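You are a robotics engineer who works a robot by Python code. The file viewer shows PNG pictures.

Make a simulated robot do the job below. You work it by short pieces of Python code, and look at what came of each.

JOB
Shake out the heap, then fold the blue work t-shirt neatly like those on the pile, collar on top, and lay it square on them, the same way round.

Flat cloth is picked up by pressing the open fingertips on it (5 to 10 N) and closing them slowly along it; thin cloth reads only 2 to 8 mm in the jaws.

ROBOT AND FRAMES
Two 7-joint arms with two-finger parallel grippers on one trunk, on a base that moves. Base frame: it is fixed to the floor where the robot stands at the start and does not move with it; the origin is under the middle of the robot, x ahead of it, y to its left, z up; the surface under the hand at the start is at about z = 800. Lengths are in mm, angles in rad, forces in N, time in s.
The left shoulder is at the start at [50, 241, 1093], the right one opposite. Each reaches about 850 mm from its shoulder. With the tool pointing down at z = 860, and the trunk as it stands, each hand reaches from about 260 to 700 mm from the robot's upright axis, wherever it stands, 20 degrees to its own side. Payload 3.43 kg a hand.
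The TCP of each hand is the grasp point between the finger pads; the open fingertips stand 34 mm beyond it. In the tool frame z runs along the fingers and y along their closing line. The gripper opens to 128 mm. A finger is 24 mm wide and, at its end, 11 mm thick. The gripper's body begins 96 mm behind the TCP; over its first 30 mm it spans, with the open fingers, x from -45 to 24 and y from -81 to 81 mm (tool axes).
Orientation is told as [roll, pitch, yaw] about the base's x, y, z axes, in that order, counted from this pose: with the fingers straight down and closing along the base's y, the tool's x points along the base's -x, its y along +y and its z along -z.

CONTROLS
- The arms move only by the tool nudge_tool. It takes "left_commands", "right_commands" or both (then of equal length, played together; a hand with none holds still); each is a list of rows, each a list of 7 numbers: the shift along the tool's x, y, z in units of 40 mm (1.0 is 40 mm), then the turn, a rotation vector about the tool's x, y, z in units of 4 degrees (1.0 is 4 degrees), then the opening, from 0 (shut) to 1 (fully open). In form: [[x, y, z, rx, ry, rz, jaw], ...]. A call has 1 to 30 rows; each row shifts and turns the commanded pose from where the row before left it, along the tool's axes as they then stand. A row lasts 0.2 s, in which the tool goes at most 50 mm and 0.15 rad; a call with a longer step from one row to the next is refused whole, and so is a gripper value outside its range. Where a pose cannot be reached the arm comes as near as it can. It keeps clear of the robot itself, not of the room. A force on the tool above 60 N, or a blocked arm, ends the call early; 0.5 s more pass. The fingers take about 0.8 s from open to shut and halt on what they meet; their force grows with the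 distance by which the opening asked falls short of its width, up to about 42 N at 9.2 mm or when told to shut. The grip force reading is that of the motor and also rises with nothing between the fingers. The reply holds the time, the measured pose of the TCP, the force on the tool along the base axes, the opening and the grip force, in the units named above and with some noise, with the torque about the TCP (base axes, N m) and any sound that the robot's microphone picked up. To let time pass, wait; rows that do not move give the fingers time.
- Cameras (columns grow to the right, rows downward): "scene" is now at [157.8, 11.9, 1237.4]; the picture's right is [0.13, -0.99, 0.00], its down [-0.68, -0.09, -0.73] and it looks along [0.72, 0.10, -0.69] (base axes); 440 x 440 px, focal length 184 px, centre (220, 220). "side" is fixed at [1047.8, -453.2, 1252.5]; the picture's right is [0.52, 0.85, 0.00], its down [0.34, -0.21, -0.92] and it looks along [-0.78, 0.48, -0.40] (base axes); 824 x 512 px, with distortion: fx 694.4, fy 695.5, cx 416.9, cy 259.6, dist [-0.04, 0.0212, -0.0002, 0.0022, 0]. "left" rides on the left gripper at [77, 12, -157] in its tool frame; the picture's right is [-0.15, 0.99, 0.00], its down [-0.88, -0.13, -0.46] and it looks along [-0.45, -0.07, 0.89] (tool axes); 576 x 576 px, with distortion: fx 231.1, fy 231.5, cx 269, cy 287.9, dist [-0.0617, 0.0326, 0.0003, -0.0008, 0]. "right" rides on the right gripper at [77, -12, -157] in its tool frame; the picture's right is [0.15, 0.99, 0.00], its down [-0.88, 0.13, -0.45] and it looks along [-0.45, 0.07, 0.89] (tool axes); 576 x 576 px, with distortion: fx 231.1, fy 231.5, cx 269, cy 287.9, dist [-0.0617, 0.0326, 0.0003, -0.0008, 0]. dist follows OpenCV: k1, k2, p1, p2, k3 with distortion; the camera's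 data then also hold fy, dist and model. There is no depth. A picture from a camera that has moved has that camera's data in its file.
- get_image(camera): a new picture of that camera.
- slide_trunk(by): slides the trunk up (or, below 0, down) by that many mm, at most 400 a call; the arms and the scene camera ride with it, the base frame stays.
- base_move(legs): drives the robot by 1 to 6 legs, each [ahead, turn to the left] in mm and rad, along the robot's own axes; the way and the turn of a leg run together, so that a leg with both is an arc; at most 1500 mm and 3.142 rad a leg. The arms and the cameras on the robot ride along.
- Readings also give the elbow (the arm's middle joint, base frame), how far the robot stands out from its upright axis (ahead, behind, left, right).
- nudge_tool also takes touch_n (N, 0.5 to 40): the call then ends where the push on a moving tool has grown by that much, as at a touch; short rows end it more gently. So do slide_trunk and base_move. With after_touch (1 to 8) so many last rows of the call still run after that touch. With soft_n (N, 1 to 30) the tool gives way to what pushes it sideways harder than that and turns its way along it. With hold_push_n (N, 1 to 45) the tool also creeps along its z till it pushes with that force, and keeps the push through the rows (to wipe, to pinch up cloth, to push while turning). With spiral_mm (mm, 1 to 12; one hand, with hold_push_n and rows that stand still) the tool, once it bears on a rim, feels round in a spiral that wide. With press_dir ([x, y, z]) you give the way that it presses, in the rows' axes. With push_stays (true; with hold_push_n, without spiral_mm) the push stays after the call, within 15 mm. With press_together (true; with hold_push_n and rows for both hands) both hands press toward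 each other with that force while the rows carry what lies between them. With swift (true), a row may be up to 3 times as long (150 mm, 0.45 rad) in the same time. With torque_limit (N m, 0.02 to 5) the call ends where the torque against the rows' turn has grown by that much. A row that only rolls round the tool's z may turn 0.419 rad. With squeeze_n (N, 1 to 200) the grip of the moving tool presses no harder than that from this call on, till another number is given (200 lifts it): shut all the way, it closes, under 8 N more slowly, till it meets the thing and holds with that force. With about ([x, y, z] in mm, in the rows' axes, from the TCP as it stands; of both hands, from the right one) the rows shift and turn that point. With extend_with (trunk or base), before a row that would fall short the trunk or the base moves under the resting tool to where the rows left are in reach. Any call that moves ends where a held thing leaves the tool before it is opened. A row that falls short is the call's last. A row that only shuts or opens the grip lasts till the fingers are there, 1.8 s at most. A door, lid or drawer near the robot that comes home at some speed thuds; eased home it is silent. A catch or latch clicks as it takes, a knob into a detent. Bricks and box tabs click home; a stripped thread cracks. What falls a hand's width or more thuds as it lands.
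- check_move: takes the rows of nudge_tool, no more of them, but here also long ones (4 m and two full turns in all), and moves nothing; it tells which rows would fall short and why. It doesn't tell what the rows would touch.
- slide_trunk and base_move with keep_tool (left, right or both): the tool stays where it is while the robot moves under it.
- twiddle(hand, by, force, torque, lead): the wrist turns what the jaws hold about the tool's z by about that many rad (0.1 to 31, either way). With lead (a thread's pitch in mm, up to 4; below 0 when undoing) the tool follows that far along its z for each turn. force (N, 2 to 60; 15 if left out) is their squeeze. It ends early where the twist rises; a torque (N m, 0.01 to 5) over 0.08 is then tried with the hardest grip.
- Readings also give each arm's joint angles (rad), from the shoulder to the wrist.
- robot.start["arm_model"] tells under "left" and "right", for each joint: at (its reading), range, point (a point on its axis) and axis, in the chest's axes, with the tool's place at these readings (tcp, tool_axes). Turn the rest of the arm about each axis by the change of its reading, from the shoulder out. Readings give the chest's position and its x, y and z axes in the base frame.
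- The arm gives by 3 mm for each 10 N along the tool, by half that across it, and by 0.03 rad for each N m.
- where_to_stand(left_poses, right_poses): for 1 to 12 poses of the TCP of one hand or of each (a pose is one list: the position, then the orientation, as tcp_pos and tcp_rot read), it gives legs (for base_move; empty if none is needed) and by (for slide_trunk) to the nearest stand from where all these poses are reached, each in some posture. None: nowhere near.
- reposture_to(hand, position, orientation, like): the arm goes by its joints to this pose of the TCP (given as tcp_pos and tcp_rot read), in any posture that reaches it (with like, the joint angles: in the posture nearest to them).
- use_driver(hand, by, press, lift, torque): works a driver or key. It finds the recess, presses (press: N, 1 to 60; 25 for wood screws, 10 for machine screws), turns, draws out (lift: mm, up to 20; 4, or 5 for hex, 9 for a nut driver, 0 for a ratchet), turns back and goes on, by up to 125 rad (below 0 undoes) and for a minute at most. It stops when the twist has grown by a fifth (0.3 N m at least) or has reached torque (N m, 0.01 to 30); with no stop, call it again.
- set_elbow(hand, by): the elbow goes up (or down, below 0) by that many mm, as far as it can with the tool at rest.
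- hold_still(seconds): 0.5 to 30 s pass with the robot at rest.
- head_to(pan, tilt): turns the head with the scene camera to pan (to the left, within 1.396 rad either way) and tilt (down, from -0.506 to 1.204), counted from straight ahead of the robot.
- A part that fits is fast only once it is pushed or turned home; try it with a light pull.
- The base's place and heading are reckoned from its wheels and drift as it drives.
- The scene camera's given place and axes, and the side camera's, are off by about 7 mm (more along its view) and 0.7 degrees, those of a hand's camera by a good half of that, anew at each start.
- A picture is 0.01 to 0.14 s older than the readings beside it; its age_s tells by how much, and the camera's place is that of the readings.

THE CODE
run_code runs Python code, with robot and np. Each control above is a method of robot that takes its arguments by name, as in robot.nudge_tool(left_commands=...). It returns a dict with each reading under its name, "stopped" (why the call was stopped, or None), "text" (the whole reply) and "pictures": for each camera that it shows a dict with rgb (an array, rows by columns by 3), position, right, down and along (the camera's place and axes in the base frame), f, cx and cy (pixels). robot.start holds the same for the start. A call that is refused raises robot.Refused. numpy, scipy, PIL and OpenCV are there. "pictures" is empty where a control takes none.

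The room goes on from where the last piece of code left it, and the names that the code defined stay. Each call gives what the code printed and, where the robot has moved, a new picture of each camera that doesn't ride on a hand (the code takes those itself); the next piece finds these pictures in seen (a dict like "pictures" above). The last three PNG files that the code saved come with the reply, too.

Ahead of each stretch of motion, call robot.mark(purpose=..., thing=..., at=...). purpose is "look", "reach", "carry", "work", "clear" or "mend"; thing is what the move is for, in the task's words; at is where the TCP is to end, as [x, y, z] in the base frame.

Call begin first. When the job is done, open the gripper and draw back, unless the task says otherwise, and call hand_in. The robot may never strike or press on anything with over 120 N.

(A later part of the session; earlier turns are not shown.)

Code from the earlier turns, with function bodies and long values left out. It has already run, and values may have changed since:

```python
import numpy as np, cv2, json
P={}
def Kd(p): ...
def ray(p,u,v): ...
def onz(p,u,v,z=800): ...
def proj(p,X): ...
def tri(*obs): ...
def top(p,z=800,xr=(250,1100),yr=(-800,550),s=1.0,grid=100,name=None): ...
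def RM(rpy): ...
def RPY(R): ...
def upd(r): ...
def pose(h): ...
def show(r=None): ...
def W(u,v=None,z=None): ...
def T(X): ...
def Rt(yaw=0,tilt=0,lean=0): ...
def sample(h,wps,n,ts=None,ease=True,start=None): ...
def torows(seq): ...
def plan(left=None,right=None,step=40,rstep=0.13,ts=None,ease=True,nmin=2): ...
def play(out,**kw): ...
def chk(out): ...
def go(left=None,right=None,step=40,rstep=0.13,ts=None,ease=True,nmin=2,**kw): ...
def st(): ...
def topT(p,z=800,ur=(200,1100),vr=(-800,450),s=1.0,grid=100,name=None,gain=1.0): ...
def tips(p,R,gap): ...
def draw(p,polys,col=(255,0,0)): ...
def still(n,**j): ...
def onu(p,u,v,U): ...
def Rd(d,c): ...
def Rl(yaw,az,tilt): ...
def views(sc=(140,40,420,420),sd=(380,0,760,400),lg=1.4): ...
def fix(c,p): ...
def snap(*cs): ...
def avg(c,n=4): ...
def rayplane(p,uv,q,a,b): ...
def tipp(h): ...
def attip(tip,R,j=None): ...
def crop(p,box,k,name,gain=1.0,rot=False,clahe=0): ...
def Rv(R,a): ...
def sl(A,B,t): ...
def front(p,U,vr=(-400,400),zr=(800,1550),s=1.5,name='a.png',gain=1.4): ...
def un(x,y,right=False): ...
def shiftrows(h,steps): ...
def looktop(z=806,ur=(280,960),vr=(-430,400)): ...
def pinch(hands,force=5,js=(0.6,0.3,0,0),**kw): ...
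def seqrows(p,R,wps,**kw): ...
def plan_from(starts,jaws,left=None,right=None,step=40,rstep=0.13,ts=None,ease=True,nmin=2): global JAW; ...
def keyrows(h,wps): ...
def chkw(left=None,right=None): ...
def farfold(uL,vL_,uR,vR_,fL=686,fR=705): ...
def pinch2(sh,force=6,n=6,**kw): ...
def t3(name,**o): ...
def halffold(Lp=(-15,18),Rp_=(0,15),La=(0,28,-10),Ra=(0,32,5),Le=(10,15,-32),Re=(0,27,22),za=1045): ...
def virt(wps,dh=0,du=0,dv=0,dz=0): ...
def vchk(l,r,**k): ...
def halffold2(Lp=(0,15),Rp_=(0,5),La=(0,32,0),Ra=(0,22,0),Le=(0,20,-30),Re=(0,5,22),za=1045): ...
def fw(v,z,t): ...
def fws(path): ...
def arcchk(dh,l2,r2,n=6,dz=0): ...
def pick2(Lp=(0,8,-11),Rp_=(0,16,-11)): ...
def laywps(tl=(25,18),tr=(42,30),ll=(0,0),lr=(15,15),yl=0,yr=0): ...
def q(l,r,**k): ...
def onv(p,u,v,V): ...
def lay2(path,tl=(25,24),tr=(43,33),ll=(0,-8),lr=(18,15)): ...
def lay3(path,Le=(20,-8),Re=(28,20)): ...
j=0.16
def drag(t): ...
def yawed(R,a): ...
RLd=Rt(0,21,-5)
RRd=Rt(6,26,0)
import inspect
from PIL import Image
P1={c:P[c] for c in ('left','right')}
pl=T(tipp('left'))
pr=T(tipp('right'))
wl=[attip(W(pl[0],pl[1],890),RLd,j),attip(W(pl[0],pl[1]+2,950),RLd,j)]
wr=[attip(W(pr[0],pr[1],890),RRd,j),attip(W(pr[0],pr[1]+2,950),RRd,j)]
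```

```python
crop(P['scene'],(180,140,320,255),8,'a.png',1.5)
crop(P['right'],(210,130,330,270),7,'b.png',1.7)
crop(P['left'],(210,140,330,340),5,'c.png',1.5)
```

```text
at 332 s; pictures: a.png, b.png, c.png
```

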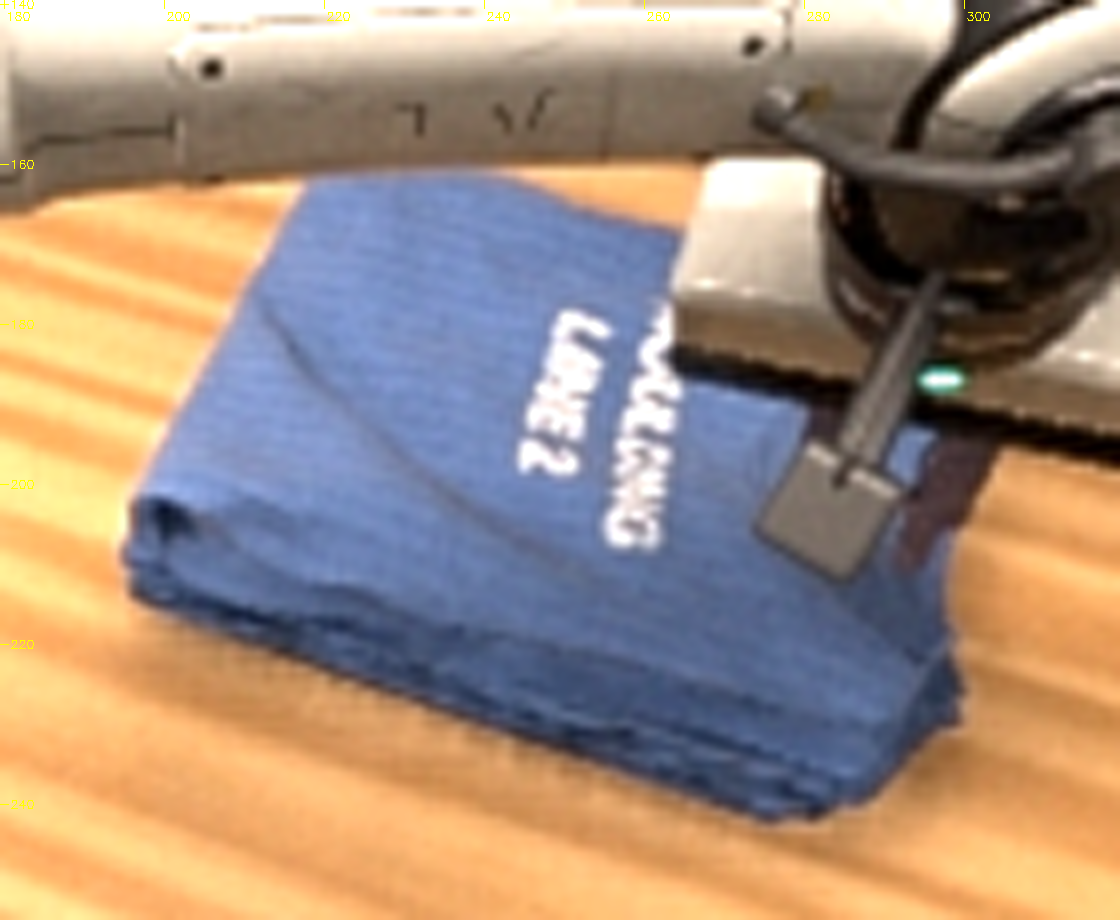

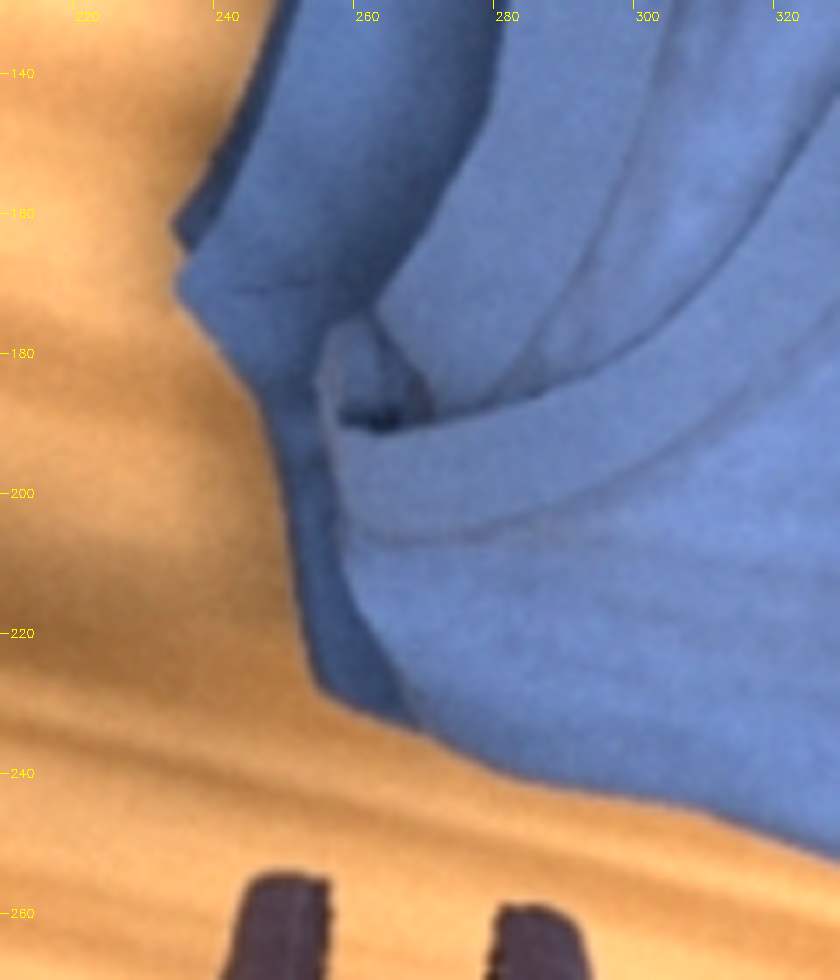

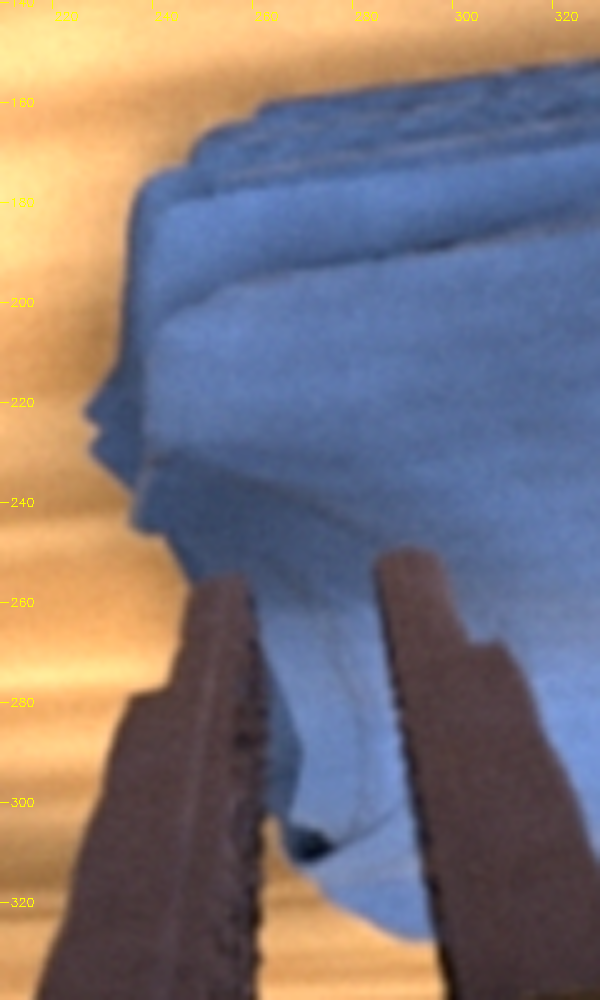

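```python
crop(P['right'],(400,200,576,330),6,'a.png',1.6)
crop(P1['right'],(400,250,576,380),6,'b.png',1.6)
crop(P['left'],(330,90,576,340),4,'c.png',1.4)
```

```text
at 332 s; pictures: a.png, b.png, c.png
```

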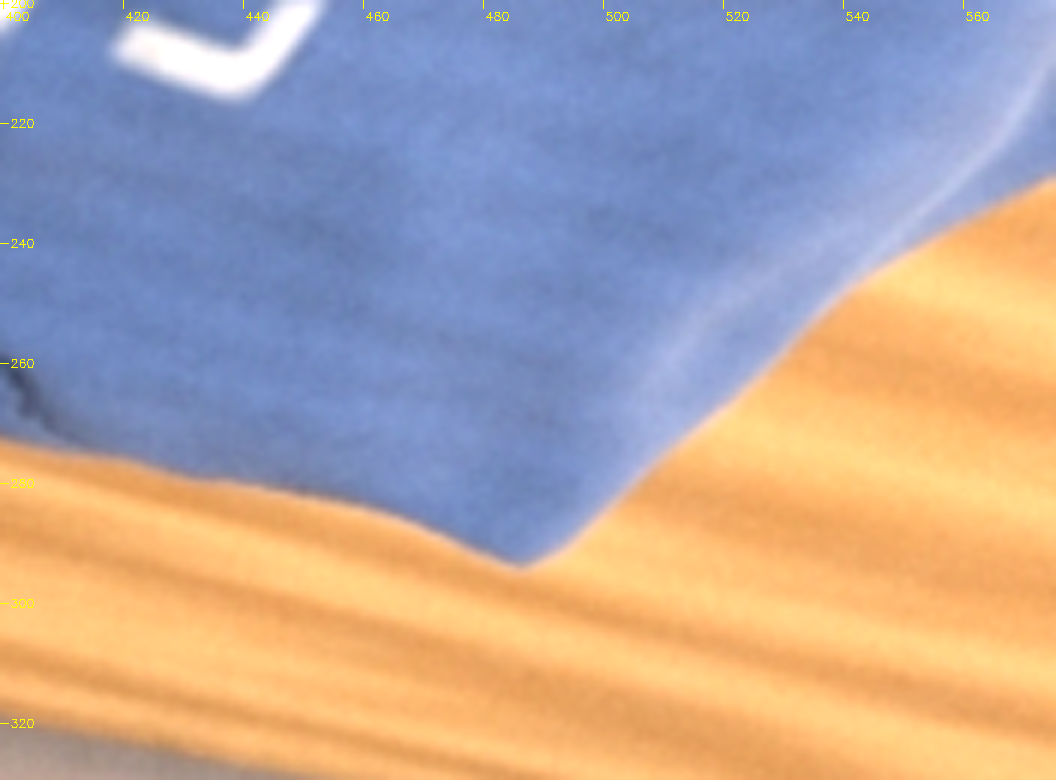

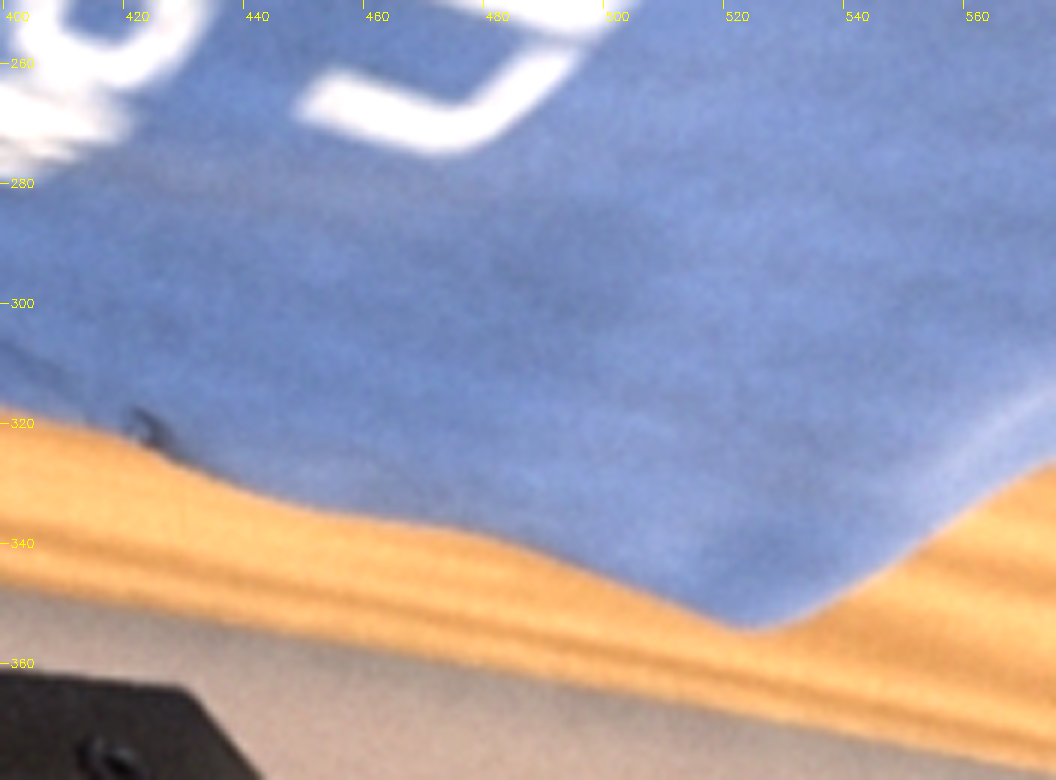

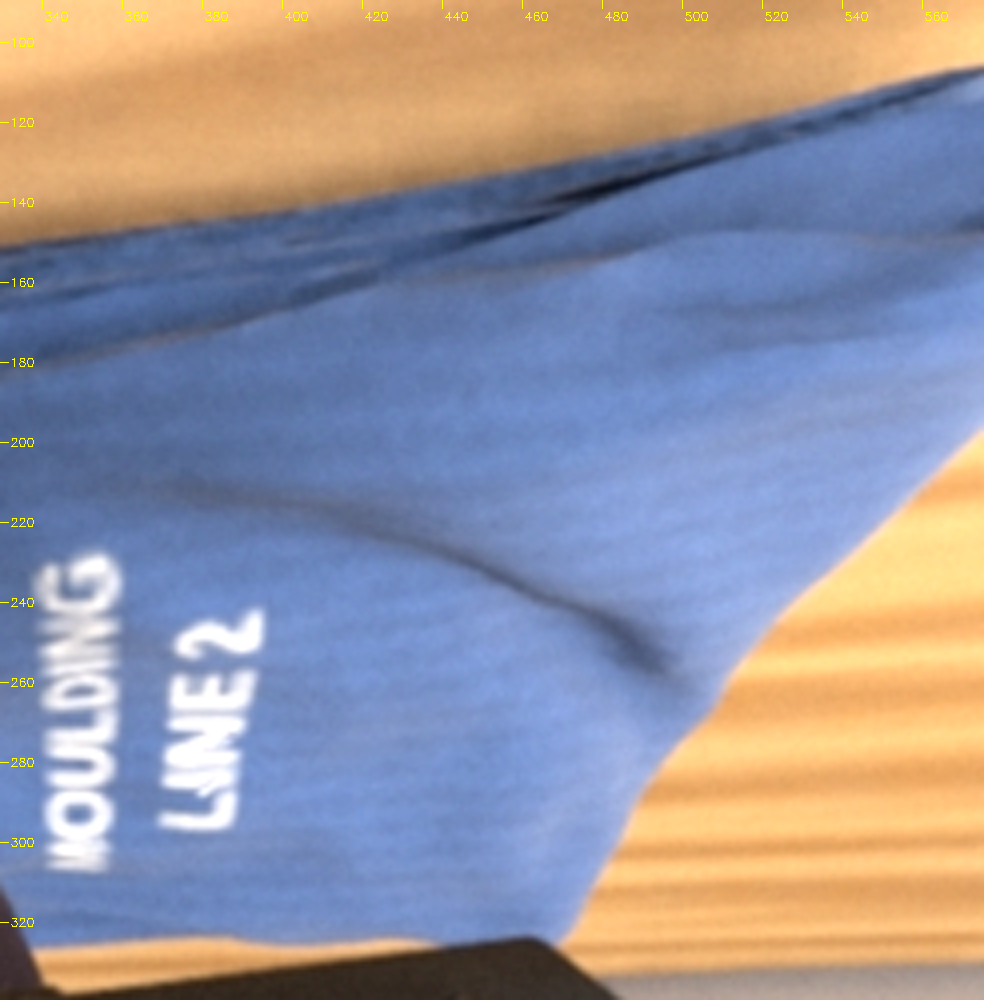

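```python
X,e=tri((P['right'],486.5,294.3),(P1['right'],525,354.5)); print('far corner',T(X).round(1),e)
X,e=tri((P['right'],439,216),(P1['right'],473,275),(P['left'],386,297)); print('L corner',T(X).round(1),e)
t3('near fold corner',side=(316,479.5),scene=(196.5,201.5))
for z in (880,890,900,910): print(z,T(onz(P['side'],316,479.5,z)).round(0),T(onz(P['scene'],196.5,201.5,z+20)).round(0),T(onz(P['right'],486.5,294.3,z)).round(0))
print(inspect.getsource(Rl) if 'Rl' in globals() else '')
# reach for pats
for name,L,R_ in (
 ('a',[attip(W(640,-435,930),Rt(0,21,0),j),attip(W(640,-435,875),Rt(0,21,0),j)],None),
 ('b',None,[attip(W(835,-440,930),Rt(20,35,10),j),attip(W(835,-440,875),Rt(20,35,10),j)]),
 ('c',[attip(W(835,-440,930),Rt(0,35,0),j),attip(W(835,-440,875),Rt(0,35,0),j)],None),
 ('d',[attip(W(835,-440,930),Rt(0,25,0),j),attip(W(835,-440,875),Rt(0,25,0),j)],None),
 ):
    print(name); chkw(L,R_)
```

```text
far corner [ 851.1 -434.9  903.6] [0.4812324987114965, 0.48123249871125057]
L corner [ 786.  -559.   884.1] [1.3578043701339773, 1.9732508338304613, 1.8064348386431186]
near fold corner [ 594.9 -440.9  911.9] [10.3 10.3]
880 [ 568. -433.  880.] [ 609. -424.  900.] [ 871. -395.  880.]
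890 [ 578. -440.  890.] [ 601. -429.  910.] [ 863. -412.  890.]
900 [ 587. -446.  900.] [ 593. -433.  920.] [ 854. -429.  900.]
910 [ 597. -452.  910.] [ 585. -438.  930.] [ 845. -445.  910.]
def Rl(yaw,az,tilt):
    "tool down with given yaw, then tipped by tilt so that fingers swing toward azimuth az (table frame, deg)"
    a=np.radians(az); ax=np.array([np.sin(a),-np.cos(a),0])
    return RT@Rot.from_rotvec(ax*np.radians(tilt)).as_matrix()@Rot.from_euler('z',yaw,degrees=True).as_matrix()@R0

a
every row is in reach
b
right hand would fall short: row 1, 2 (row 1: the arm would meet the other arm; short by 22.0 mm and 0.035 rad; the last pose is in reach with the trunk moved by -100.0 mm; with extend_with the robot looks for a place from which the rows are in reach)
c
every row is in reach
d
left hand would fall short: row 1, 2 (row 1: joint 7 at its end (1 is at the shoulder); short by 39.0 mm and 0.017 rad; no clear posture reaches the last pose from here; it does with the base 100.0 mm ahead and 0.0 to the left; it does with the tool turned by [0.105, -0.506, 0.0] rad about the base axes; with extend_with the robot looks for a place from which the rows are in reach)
at 332 s; pictures: scene, side
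```

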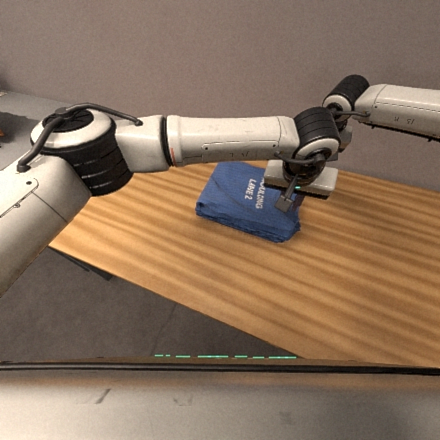

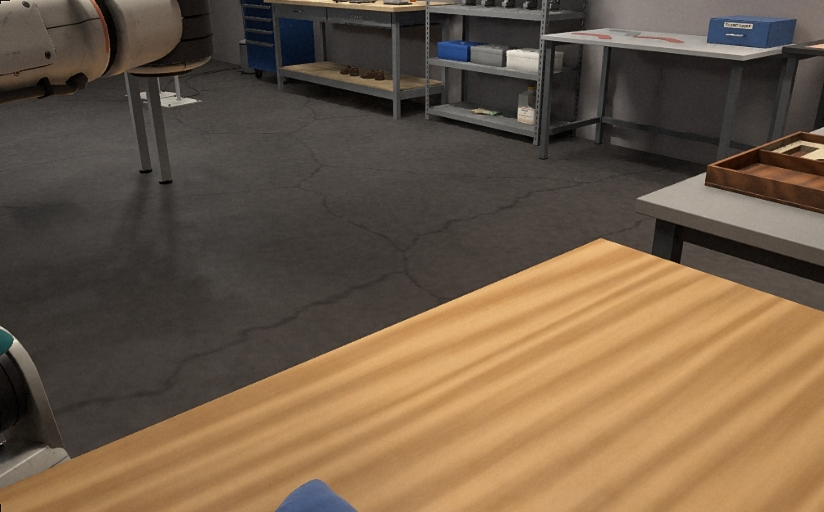

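```python
jp=0.10
Rf=Rt(0,35,0); Rm=Rt(0,27,0); Rn=Rt(0,18,0)
wl=[attip(W(760,-530,950),Rt(0,29,-2),jp),attip(W(850,-438,925),Rf,jp)]
wr=[attip(W(770,-800,975),Rt(3,24,0),0.6),attip(W(640,-900,1000),Rt(0,18,0),1.0)]
ok=chkw(wl+[attip(W(850,-438,877),Rf,jp)],wr+[wr[-1]])
print(ok)
if ok:
    robot.mark(purpose='work',thing='fold of the blue work t-shirt (pat it flat)',at=list(attip(W(850,-438,877),Rf)[0]))
    r=go(wl,wr,step=40)
    for c in ('left',): avg(c,2)
    Pa=P['left']
    st()
    topT(P['left'],z=895,ur=(640,940),vr=(-620,-320),s=3,grid=20,name='a.png',gain=1.5)
    Image.fromarray(np.clip(P['left']['rgb']*1.5,0,255).astype(np.uint8)).resize((1152,1152),Image.LANCZOS).save('b.png')
```

```text
left hand would fall short: row 3 (row 3: joint 7 at its end (1 is at the shoulder); short by 24.0 mm and 0.0 rad; the last pose is in reach with the trunk moved by -50.0 mm; with extend_with the robot looks for a place from which the rows are in reach)
False
at 332 s; pictures: scene, side
```

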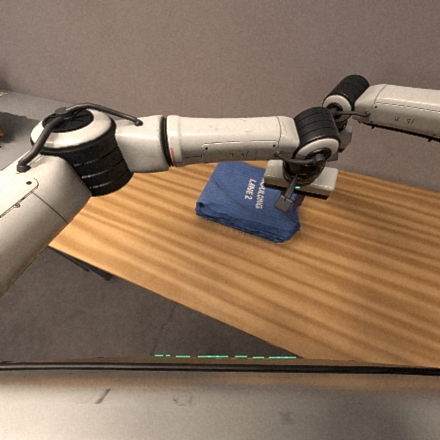

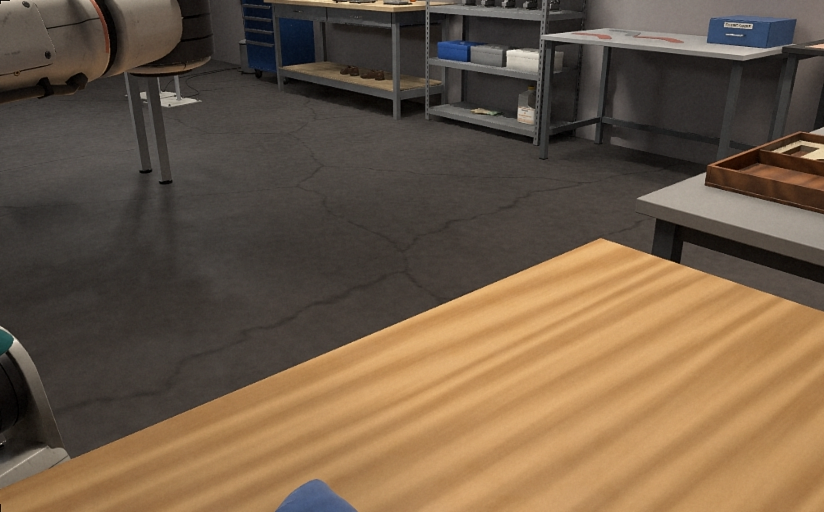

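```python
for tl in (39,42,45):
  for uu in (848,):
    Rf=Rt(0,tl,0)
    wl=[attip(W(760,-530,950),Rt(0,31,-2),jp),attip(W(uu,-438,925),Rf,jp)]
    print(tl,uu); chkw(wl+[attip(W(uu,-438,876),Rf,jp)],wr+[wr[-1]])
```

```text
39 848
every row is in reach
42 848
every row is in reach
45 848
every row is in reach
at 332 s; pictures: scene, side
```

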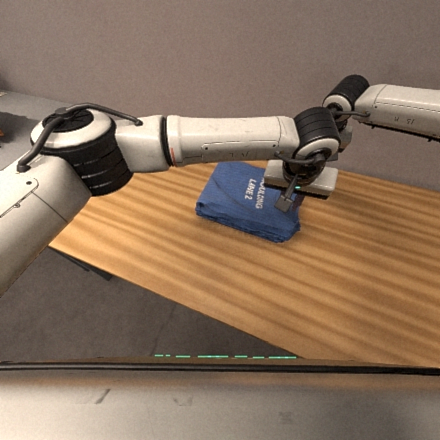

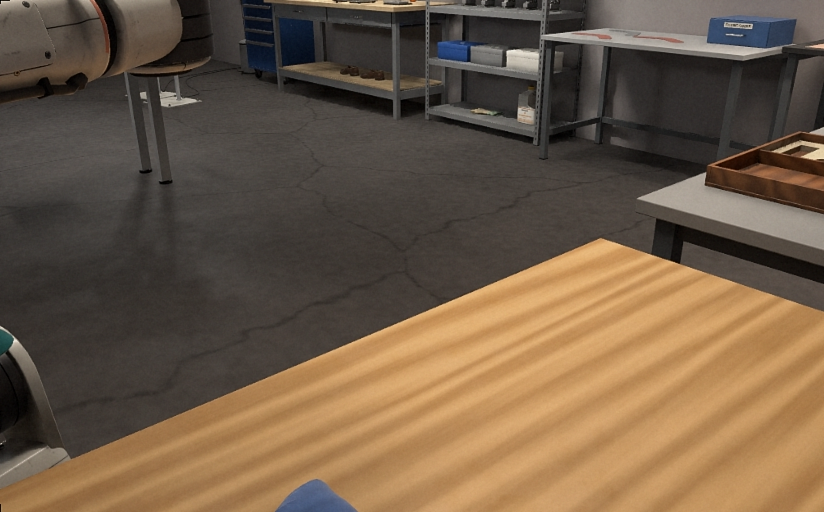

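```python
Rf=Rt(0,40,0)
wl=[attip(W(760,-530,952),Rt(0,31,-2),jp),attip(W(850,-438,928),Rf,jp)]
ok=chkw(wl+[attip(W(850,-438,876),Rf,jp)],wr+[wr[-1]])
if ok:
    robot.mark(purpose='work',thing='fold of the blue work t-shirt (pat it flat)',at=list(attip(W(850,-438,877),Rf)[0]))
    r=go(wl,wr,step=40)
    avg('left',2); Pa=P['left']
    st()
    topT(P['left'],z=895,ur=(640,940),vr=(-620,-320),s=3,grid=20,name='a.png',gain=1.5)
    Image.fromarray(np.clip(P['left']['rgb']*1.5,0,255).astype(np.uint8)).resize((1152,1152),Image.LANCZOS).save('b.png')
```

```text
every row is in reach
left uvz [ 827.  -437.4  953.9] dir [ 0.64 -0.   -0.77] close [-0.  1. -0.] F [-1.7 -3.8  2.5] gap 13.5 gf 0.0 q [1.436, -0.017, -1.599, 0.63, -1.899, 0.794, -2.71]
right uvz [ 630.1 -900.5 1032.3] dir [ 0.31  0.   -0.95] close [-0.  1.  0.] F [ 1.   0.4 -1.4] gap 126.1 gf 0.1 q [1.89, 1.429, -1.759, 2.231, -1.747, 1.51, -1.998]
t 335.1 base [267.6, -651.3, 0.562] chest [267.0, -650.1, 1216.0] stopped None
at 335 s; pictures: scene, side, a.png, b.png
```

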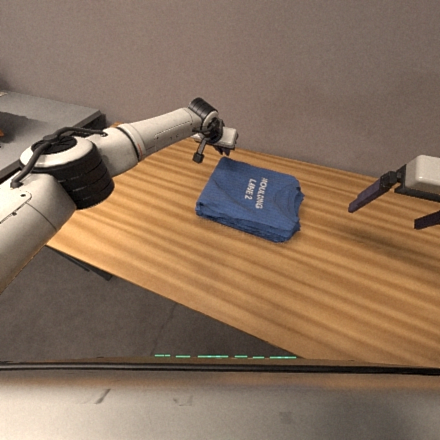

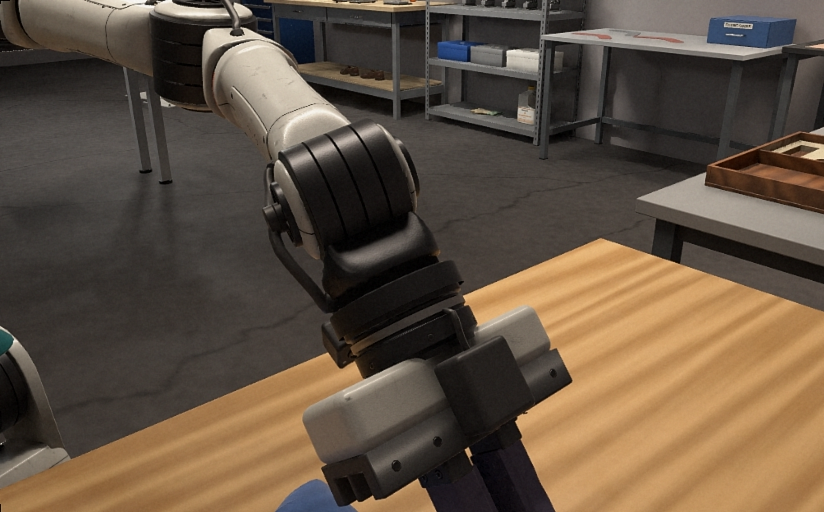

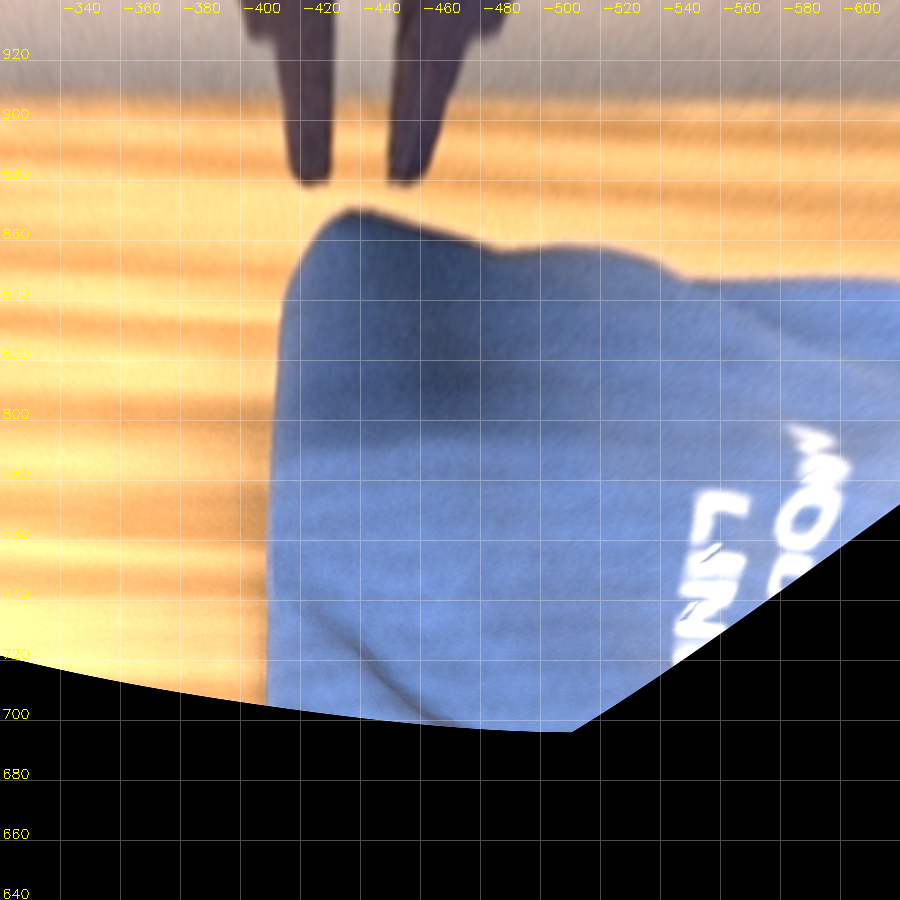

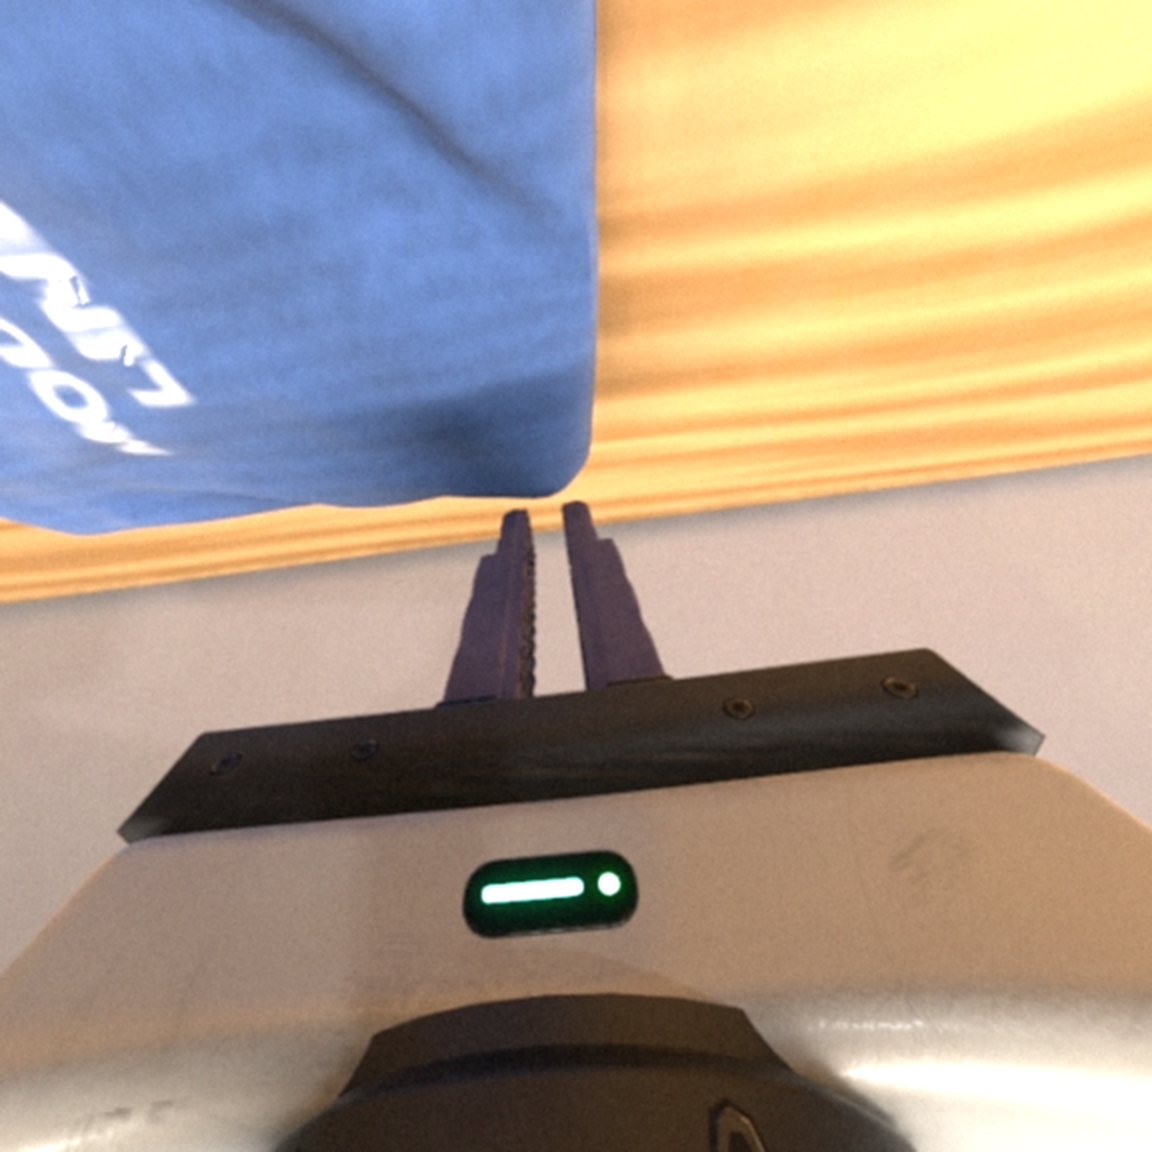

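```python
r=go([attip(W(849,-436,876.5),Rf,jp)],None,step=14)
st()
robot.mark(purpose='work',thing='fold of the blue work t-shirt (pat it flat)',at=list(attip(W(630,-432,875),Rn)[0]))
wl=[attip(W(849,-436,900),Rf,jp),attip(W(830,-436,932),Rt(0,37,0),jp),attip(W(730,-434,945),Rt(0,27,0),jp),attip(W(632,-432,932),Rn,jp)]
if chkw(wl): r=go(wl,None,step=40)
avg('left',3); avg('scene',3); avg('side',2)
st()
topT(P['left'],z=890,ur=(540,940),vr=(-720,-320),s=2.4,grid=20,name='a.png',gain=1.5)
Image.fromarray(np.clip(P['left']['rgb']*1.5,0,255).astype(np.uint8)).resize((1152,1152),Image.LANCZOS).save('b.png')
crop(P['scene'],(180,140,320,255),8,'c.png',1.5)
```

```text
left uvz [ 828.1 -436.4  903.6] dir [ 0.65  0.01 -0.76] close [-0.    1.    0.01] F [-0.5 -1.1  4.8] gap 13.5 gf 0.1 q [1.347, -0.082, -1.616, 0.492, -1.908, 0.693, -2.763]
right uvz [ 630.  -900.5 1032.8] dir [ 0.31 -0.   -0.95] close [-0.  1. -0.] F [ 1.6 -0.1 -0.5] gap 126.1 gf 0.1 q [1.89, 1.426, -1.759, 2.225, -1.744, 1.513, -2.0]
t 336.5 base [267.6, -651.3, 0.562] chest [266.7, -650.1, 1216.1] stopped None
every row is in reach
left uvz [ 621.4 -431.5  963.7] dir [ 0.31 -0.   -0.95] close [0. 1. 0.] F [-2.2  0.2  0.8] gap 13.5 gf 0.0 q [1.543, 0.457, -1.62, 1.571, -1.822, 1.285, -2.339]
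right uvz [ 630.1 -900.7 1032.6] dir [ 0.31 -0.   -0.95] close [-0.  1. -0.] F [2.2 0.1 0.3] gap 126.1 gf 0.0 q [1.892, 1.426, -1.759, 2.225, -1.742, 1.515, -2.0]
t 338.9 base [267.6, -651.3, 0.562] chest [266.9, -650.1, 1215.6] stopped None
at 339 s; pictures: scene, side, a.png, b.png, c.png
```

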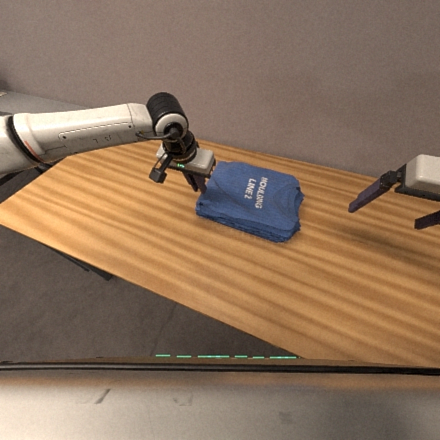

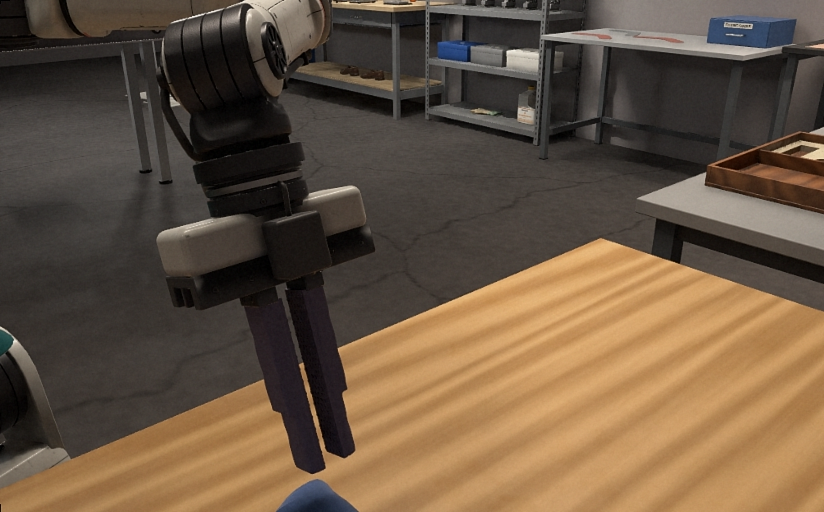

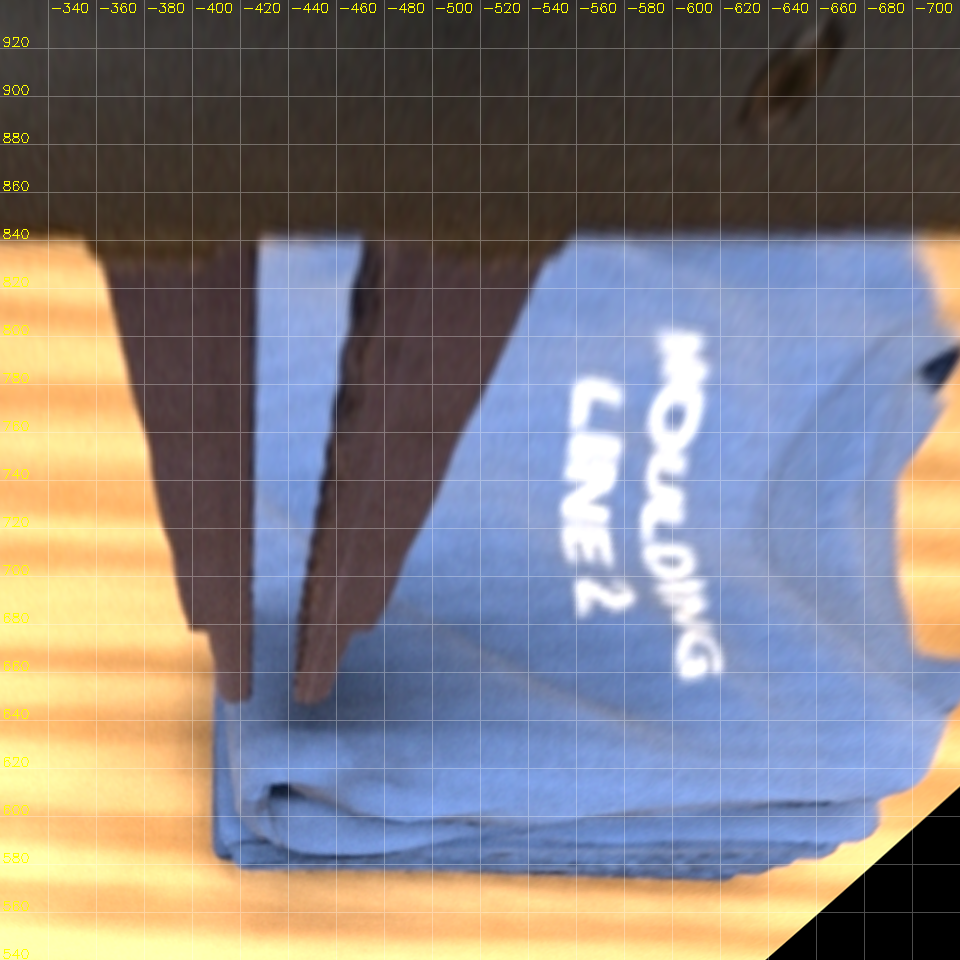

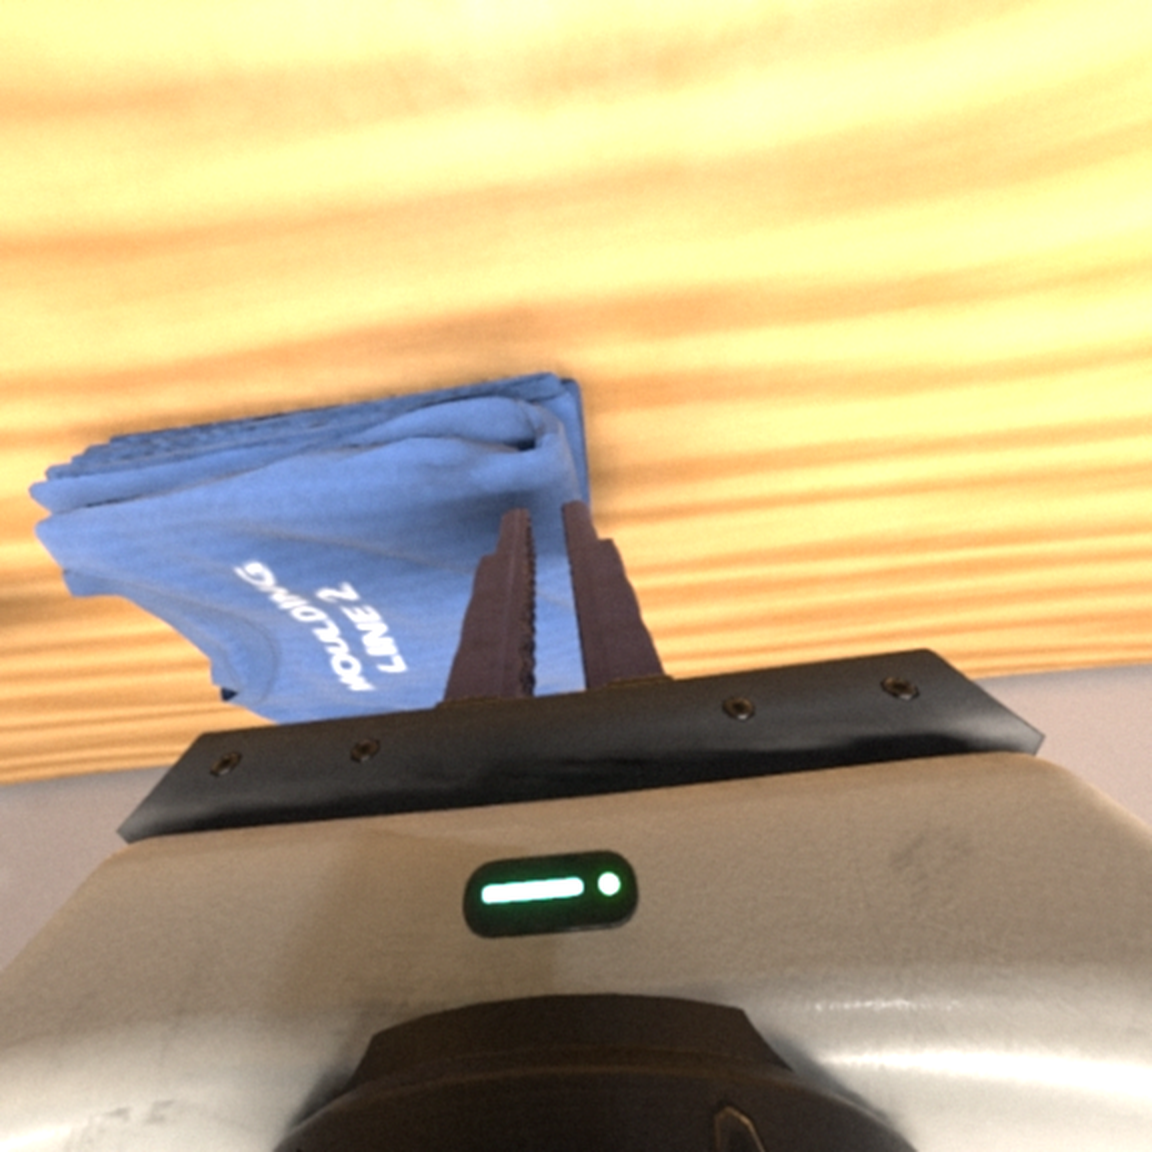

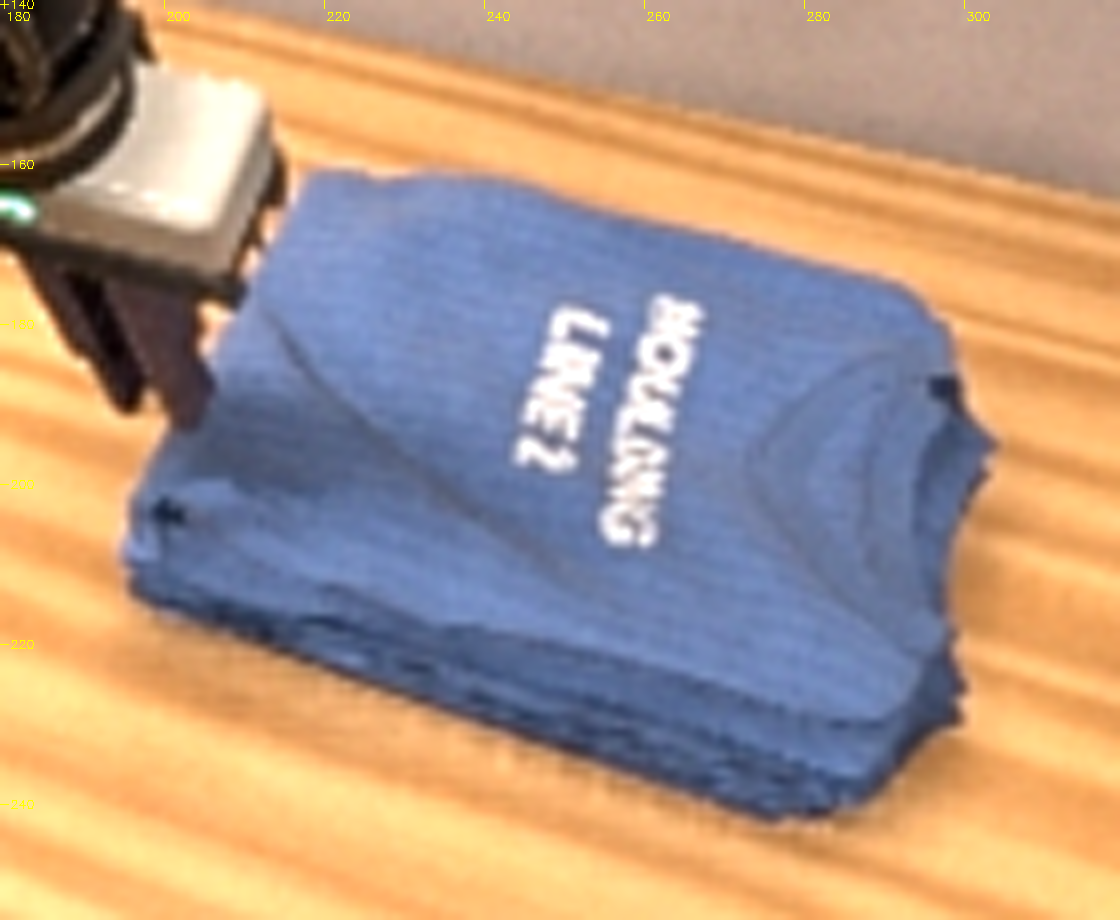

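```python
r=go([attip(W(626,-433,873.5),Rn,jp)],None,step=14)
st()
end=attip(W(540,-400,1000),Rt(0,18,0),1.0)
robot.mark(purpose='clear',thing='blue work t-shirt',at=list(end[0]))
wl=[attip(W(626,-433,897),Rn,jp),attip(W(618,-431,935),Rn,0.25),end]
if chkw(wl): r=go(wl,None,step=35)
for c in ('left','right','scene','side'): avg(c,4)
st()
topT(P['left'],z=880,ur=(540,940),vr=(-820,-320),s=2.2,grid=20,name='a.png',gain=1.5)
Image.fromarray(np.hstack([np.clip(P[c]['rgb']*1.4,0,255).astype(np.uint8) for c in('left','right')])).resize((1728,864),Image.LANCZOS).save('b.png')
crop(P['scene'],(180,140,320,255),8,'c.png',1.5)
```

```text
left uvz [ 615.  -433.5  906. ] dir [ 0.31 -0.   -0.95] close [-0.  1. -0.] F [-1.6 -0.9  2.5] gap 13.5 gf 0.0 q [1.449, 0.452, -1.67, 1.56, -1.909, 1.199, -2.302]
right uvz [ 630.1 -900.7 1032.6] dir [ 0.31 -0.   -0.95] close [-0.  1. -0.] F [2.2 0.  0.4] gap 126.1 gf 0.0 q [1.892, 1.426, -1.759, 2.225, -1.742, 1.515, -2.0]
t 340.6 base [267.6, -651.3, 0.562] chest [266.9, -650.2, 1215.7] stopped None
every row is in reach
left uvz [ 529.7 -398.9 1031.9] dir [ 0.31 -0.   -0.95] close [ 0.  1. -0.] F [ 1.  -1.4 -0.5] gap 128.0 gf 0.2 q [1.656, 0.745, -1.539, 1.962, -1.719, 1.424, -2.264]
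right uvz [ 630.2 -900.8 1032.6] dir [ 0.31  0.   -0.95] close [-0.  1.  0.] F [1.9 0.2 0.4] gap 126.1 gf 0.2 q [1.892, 1.426, -1.759, 2.225, -1.742, 1.515, -2.0]
t 342.5 base [267.6, -651.3, 0.562] chest [267.0, -650.2, 1215.6] stopped None
at 342 s; pictures: scene, side, a.png, b.png, c.png
```

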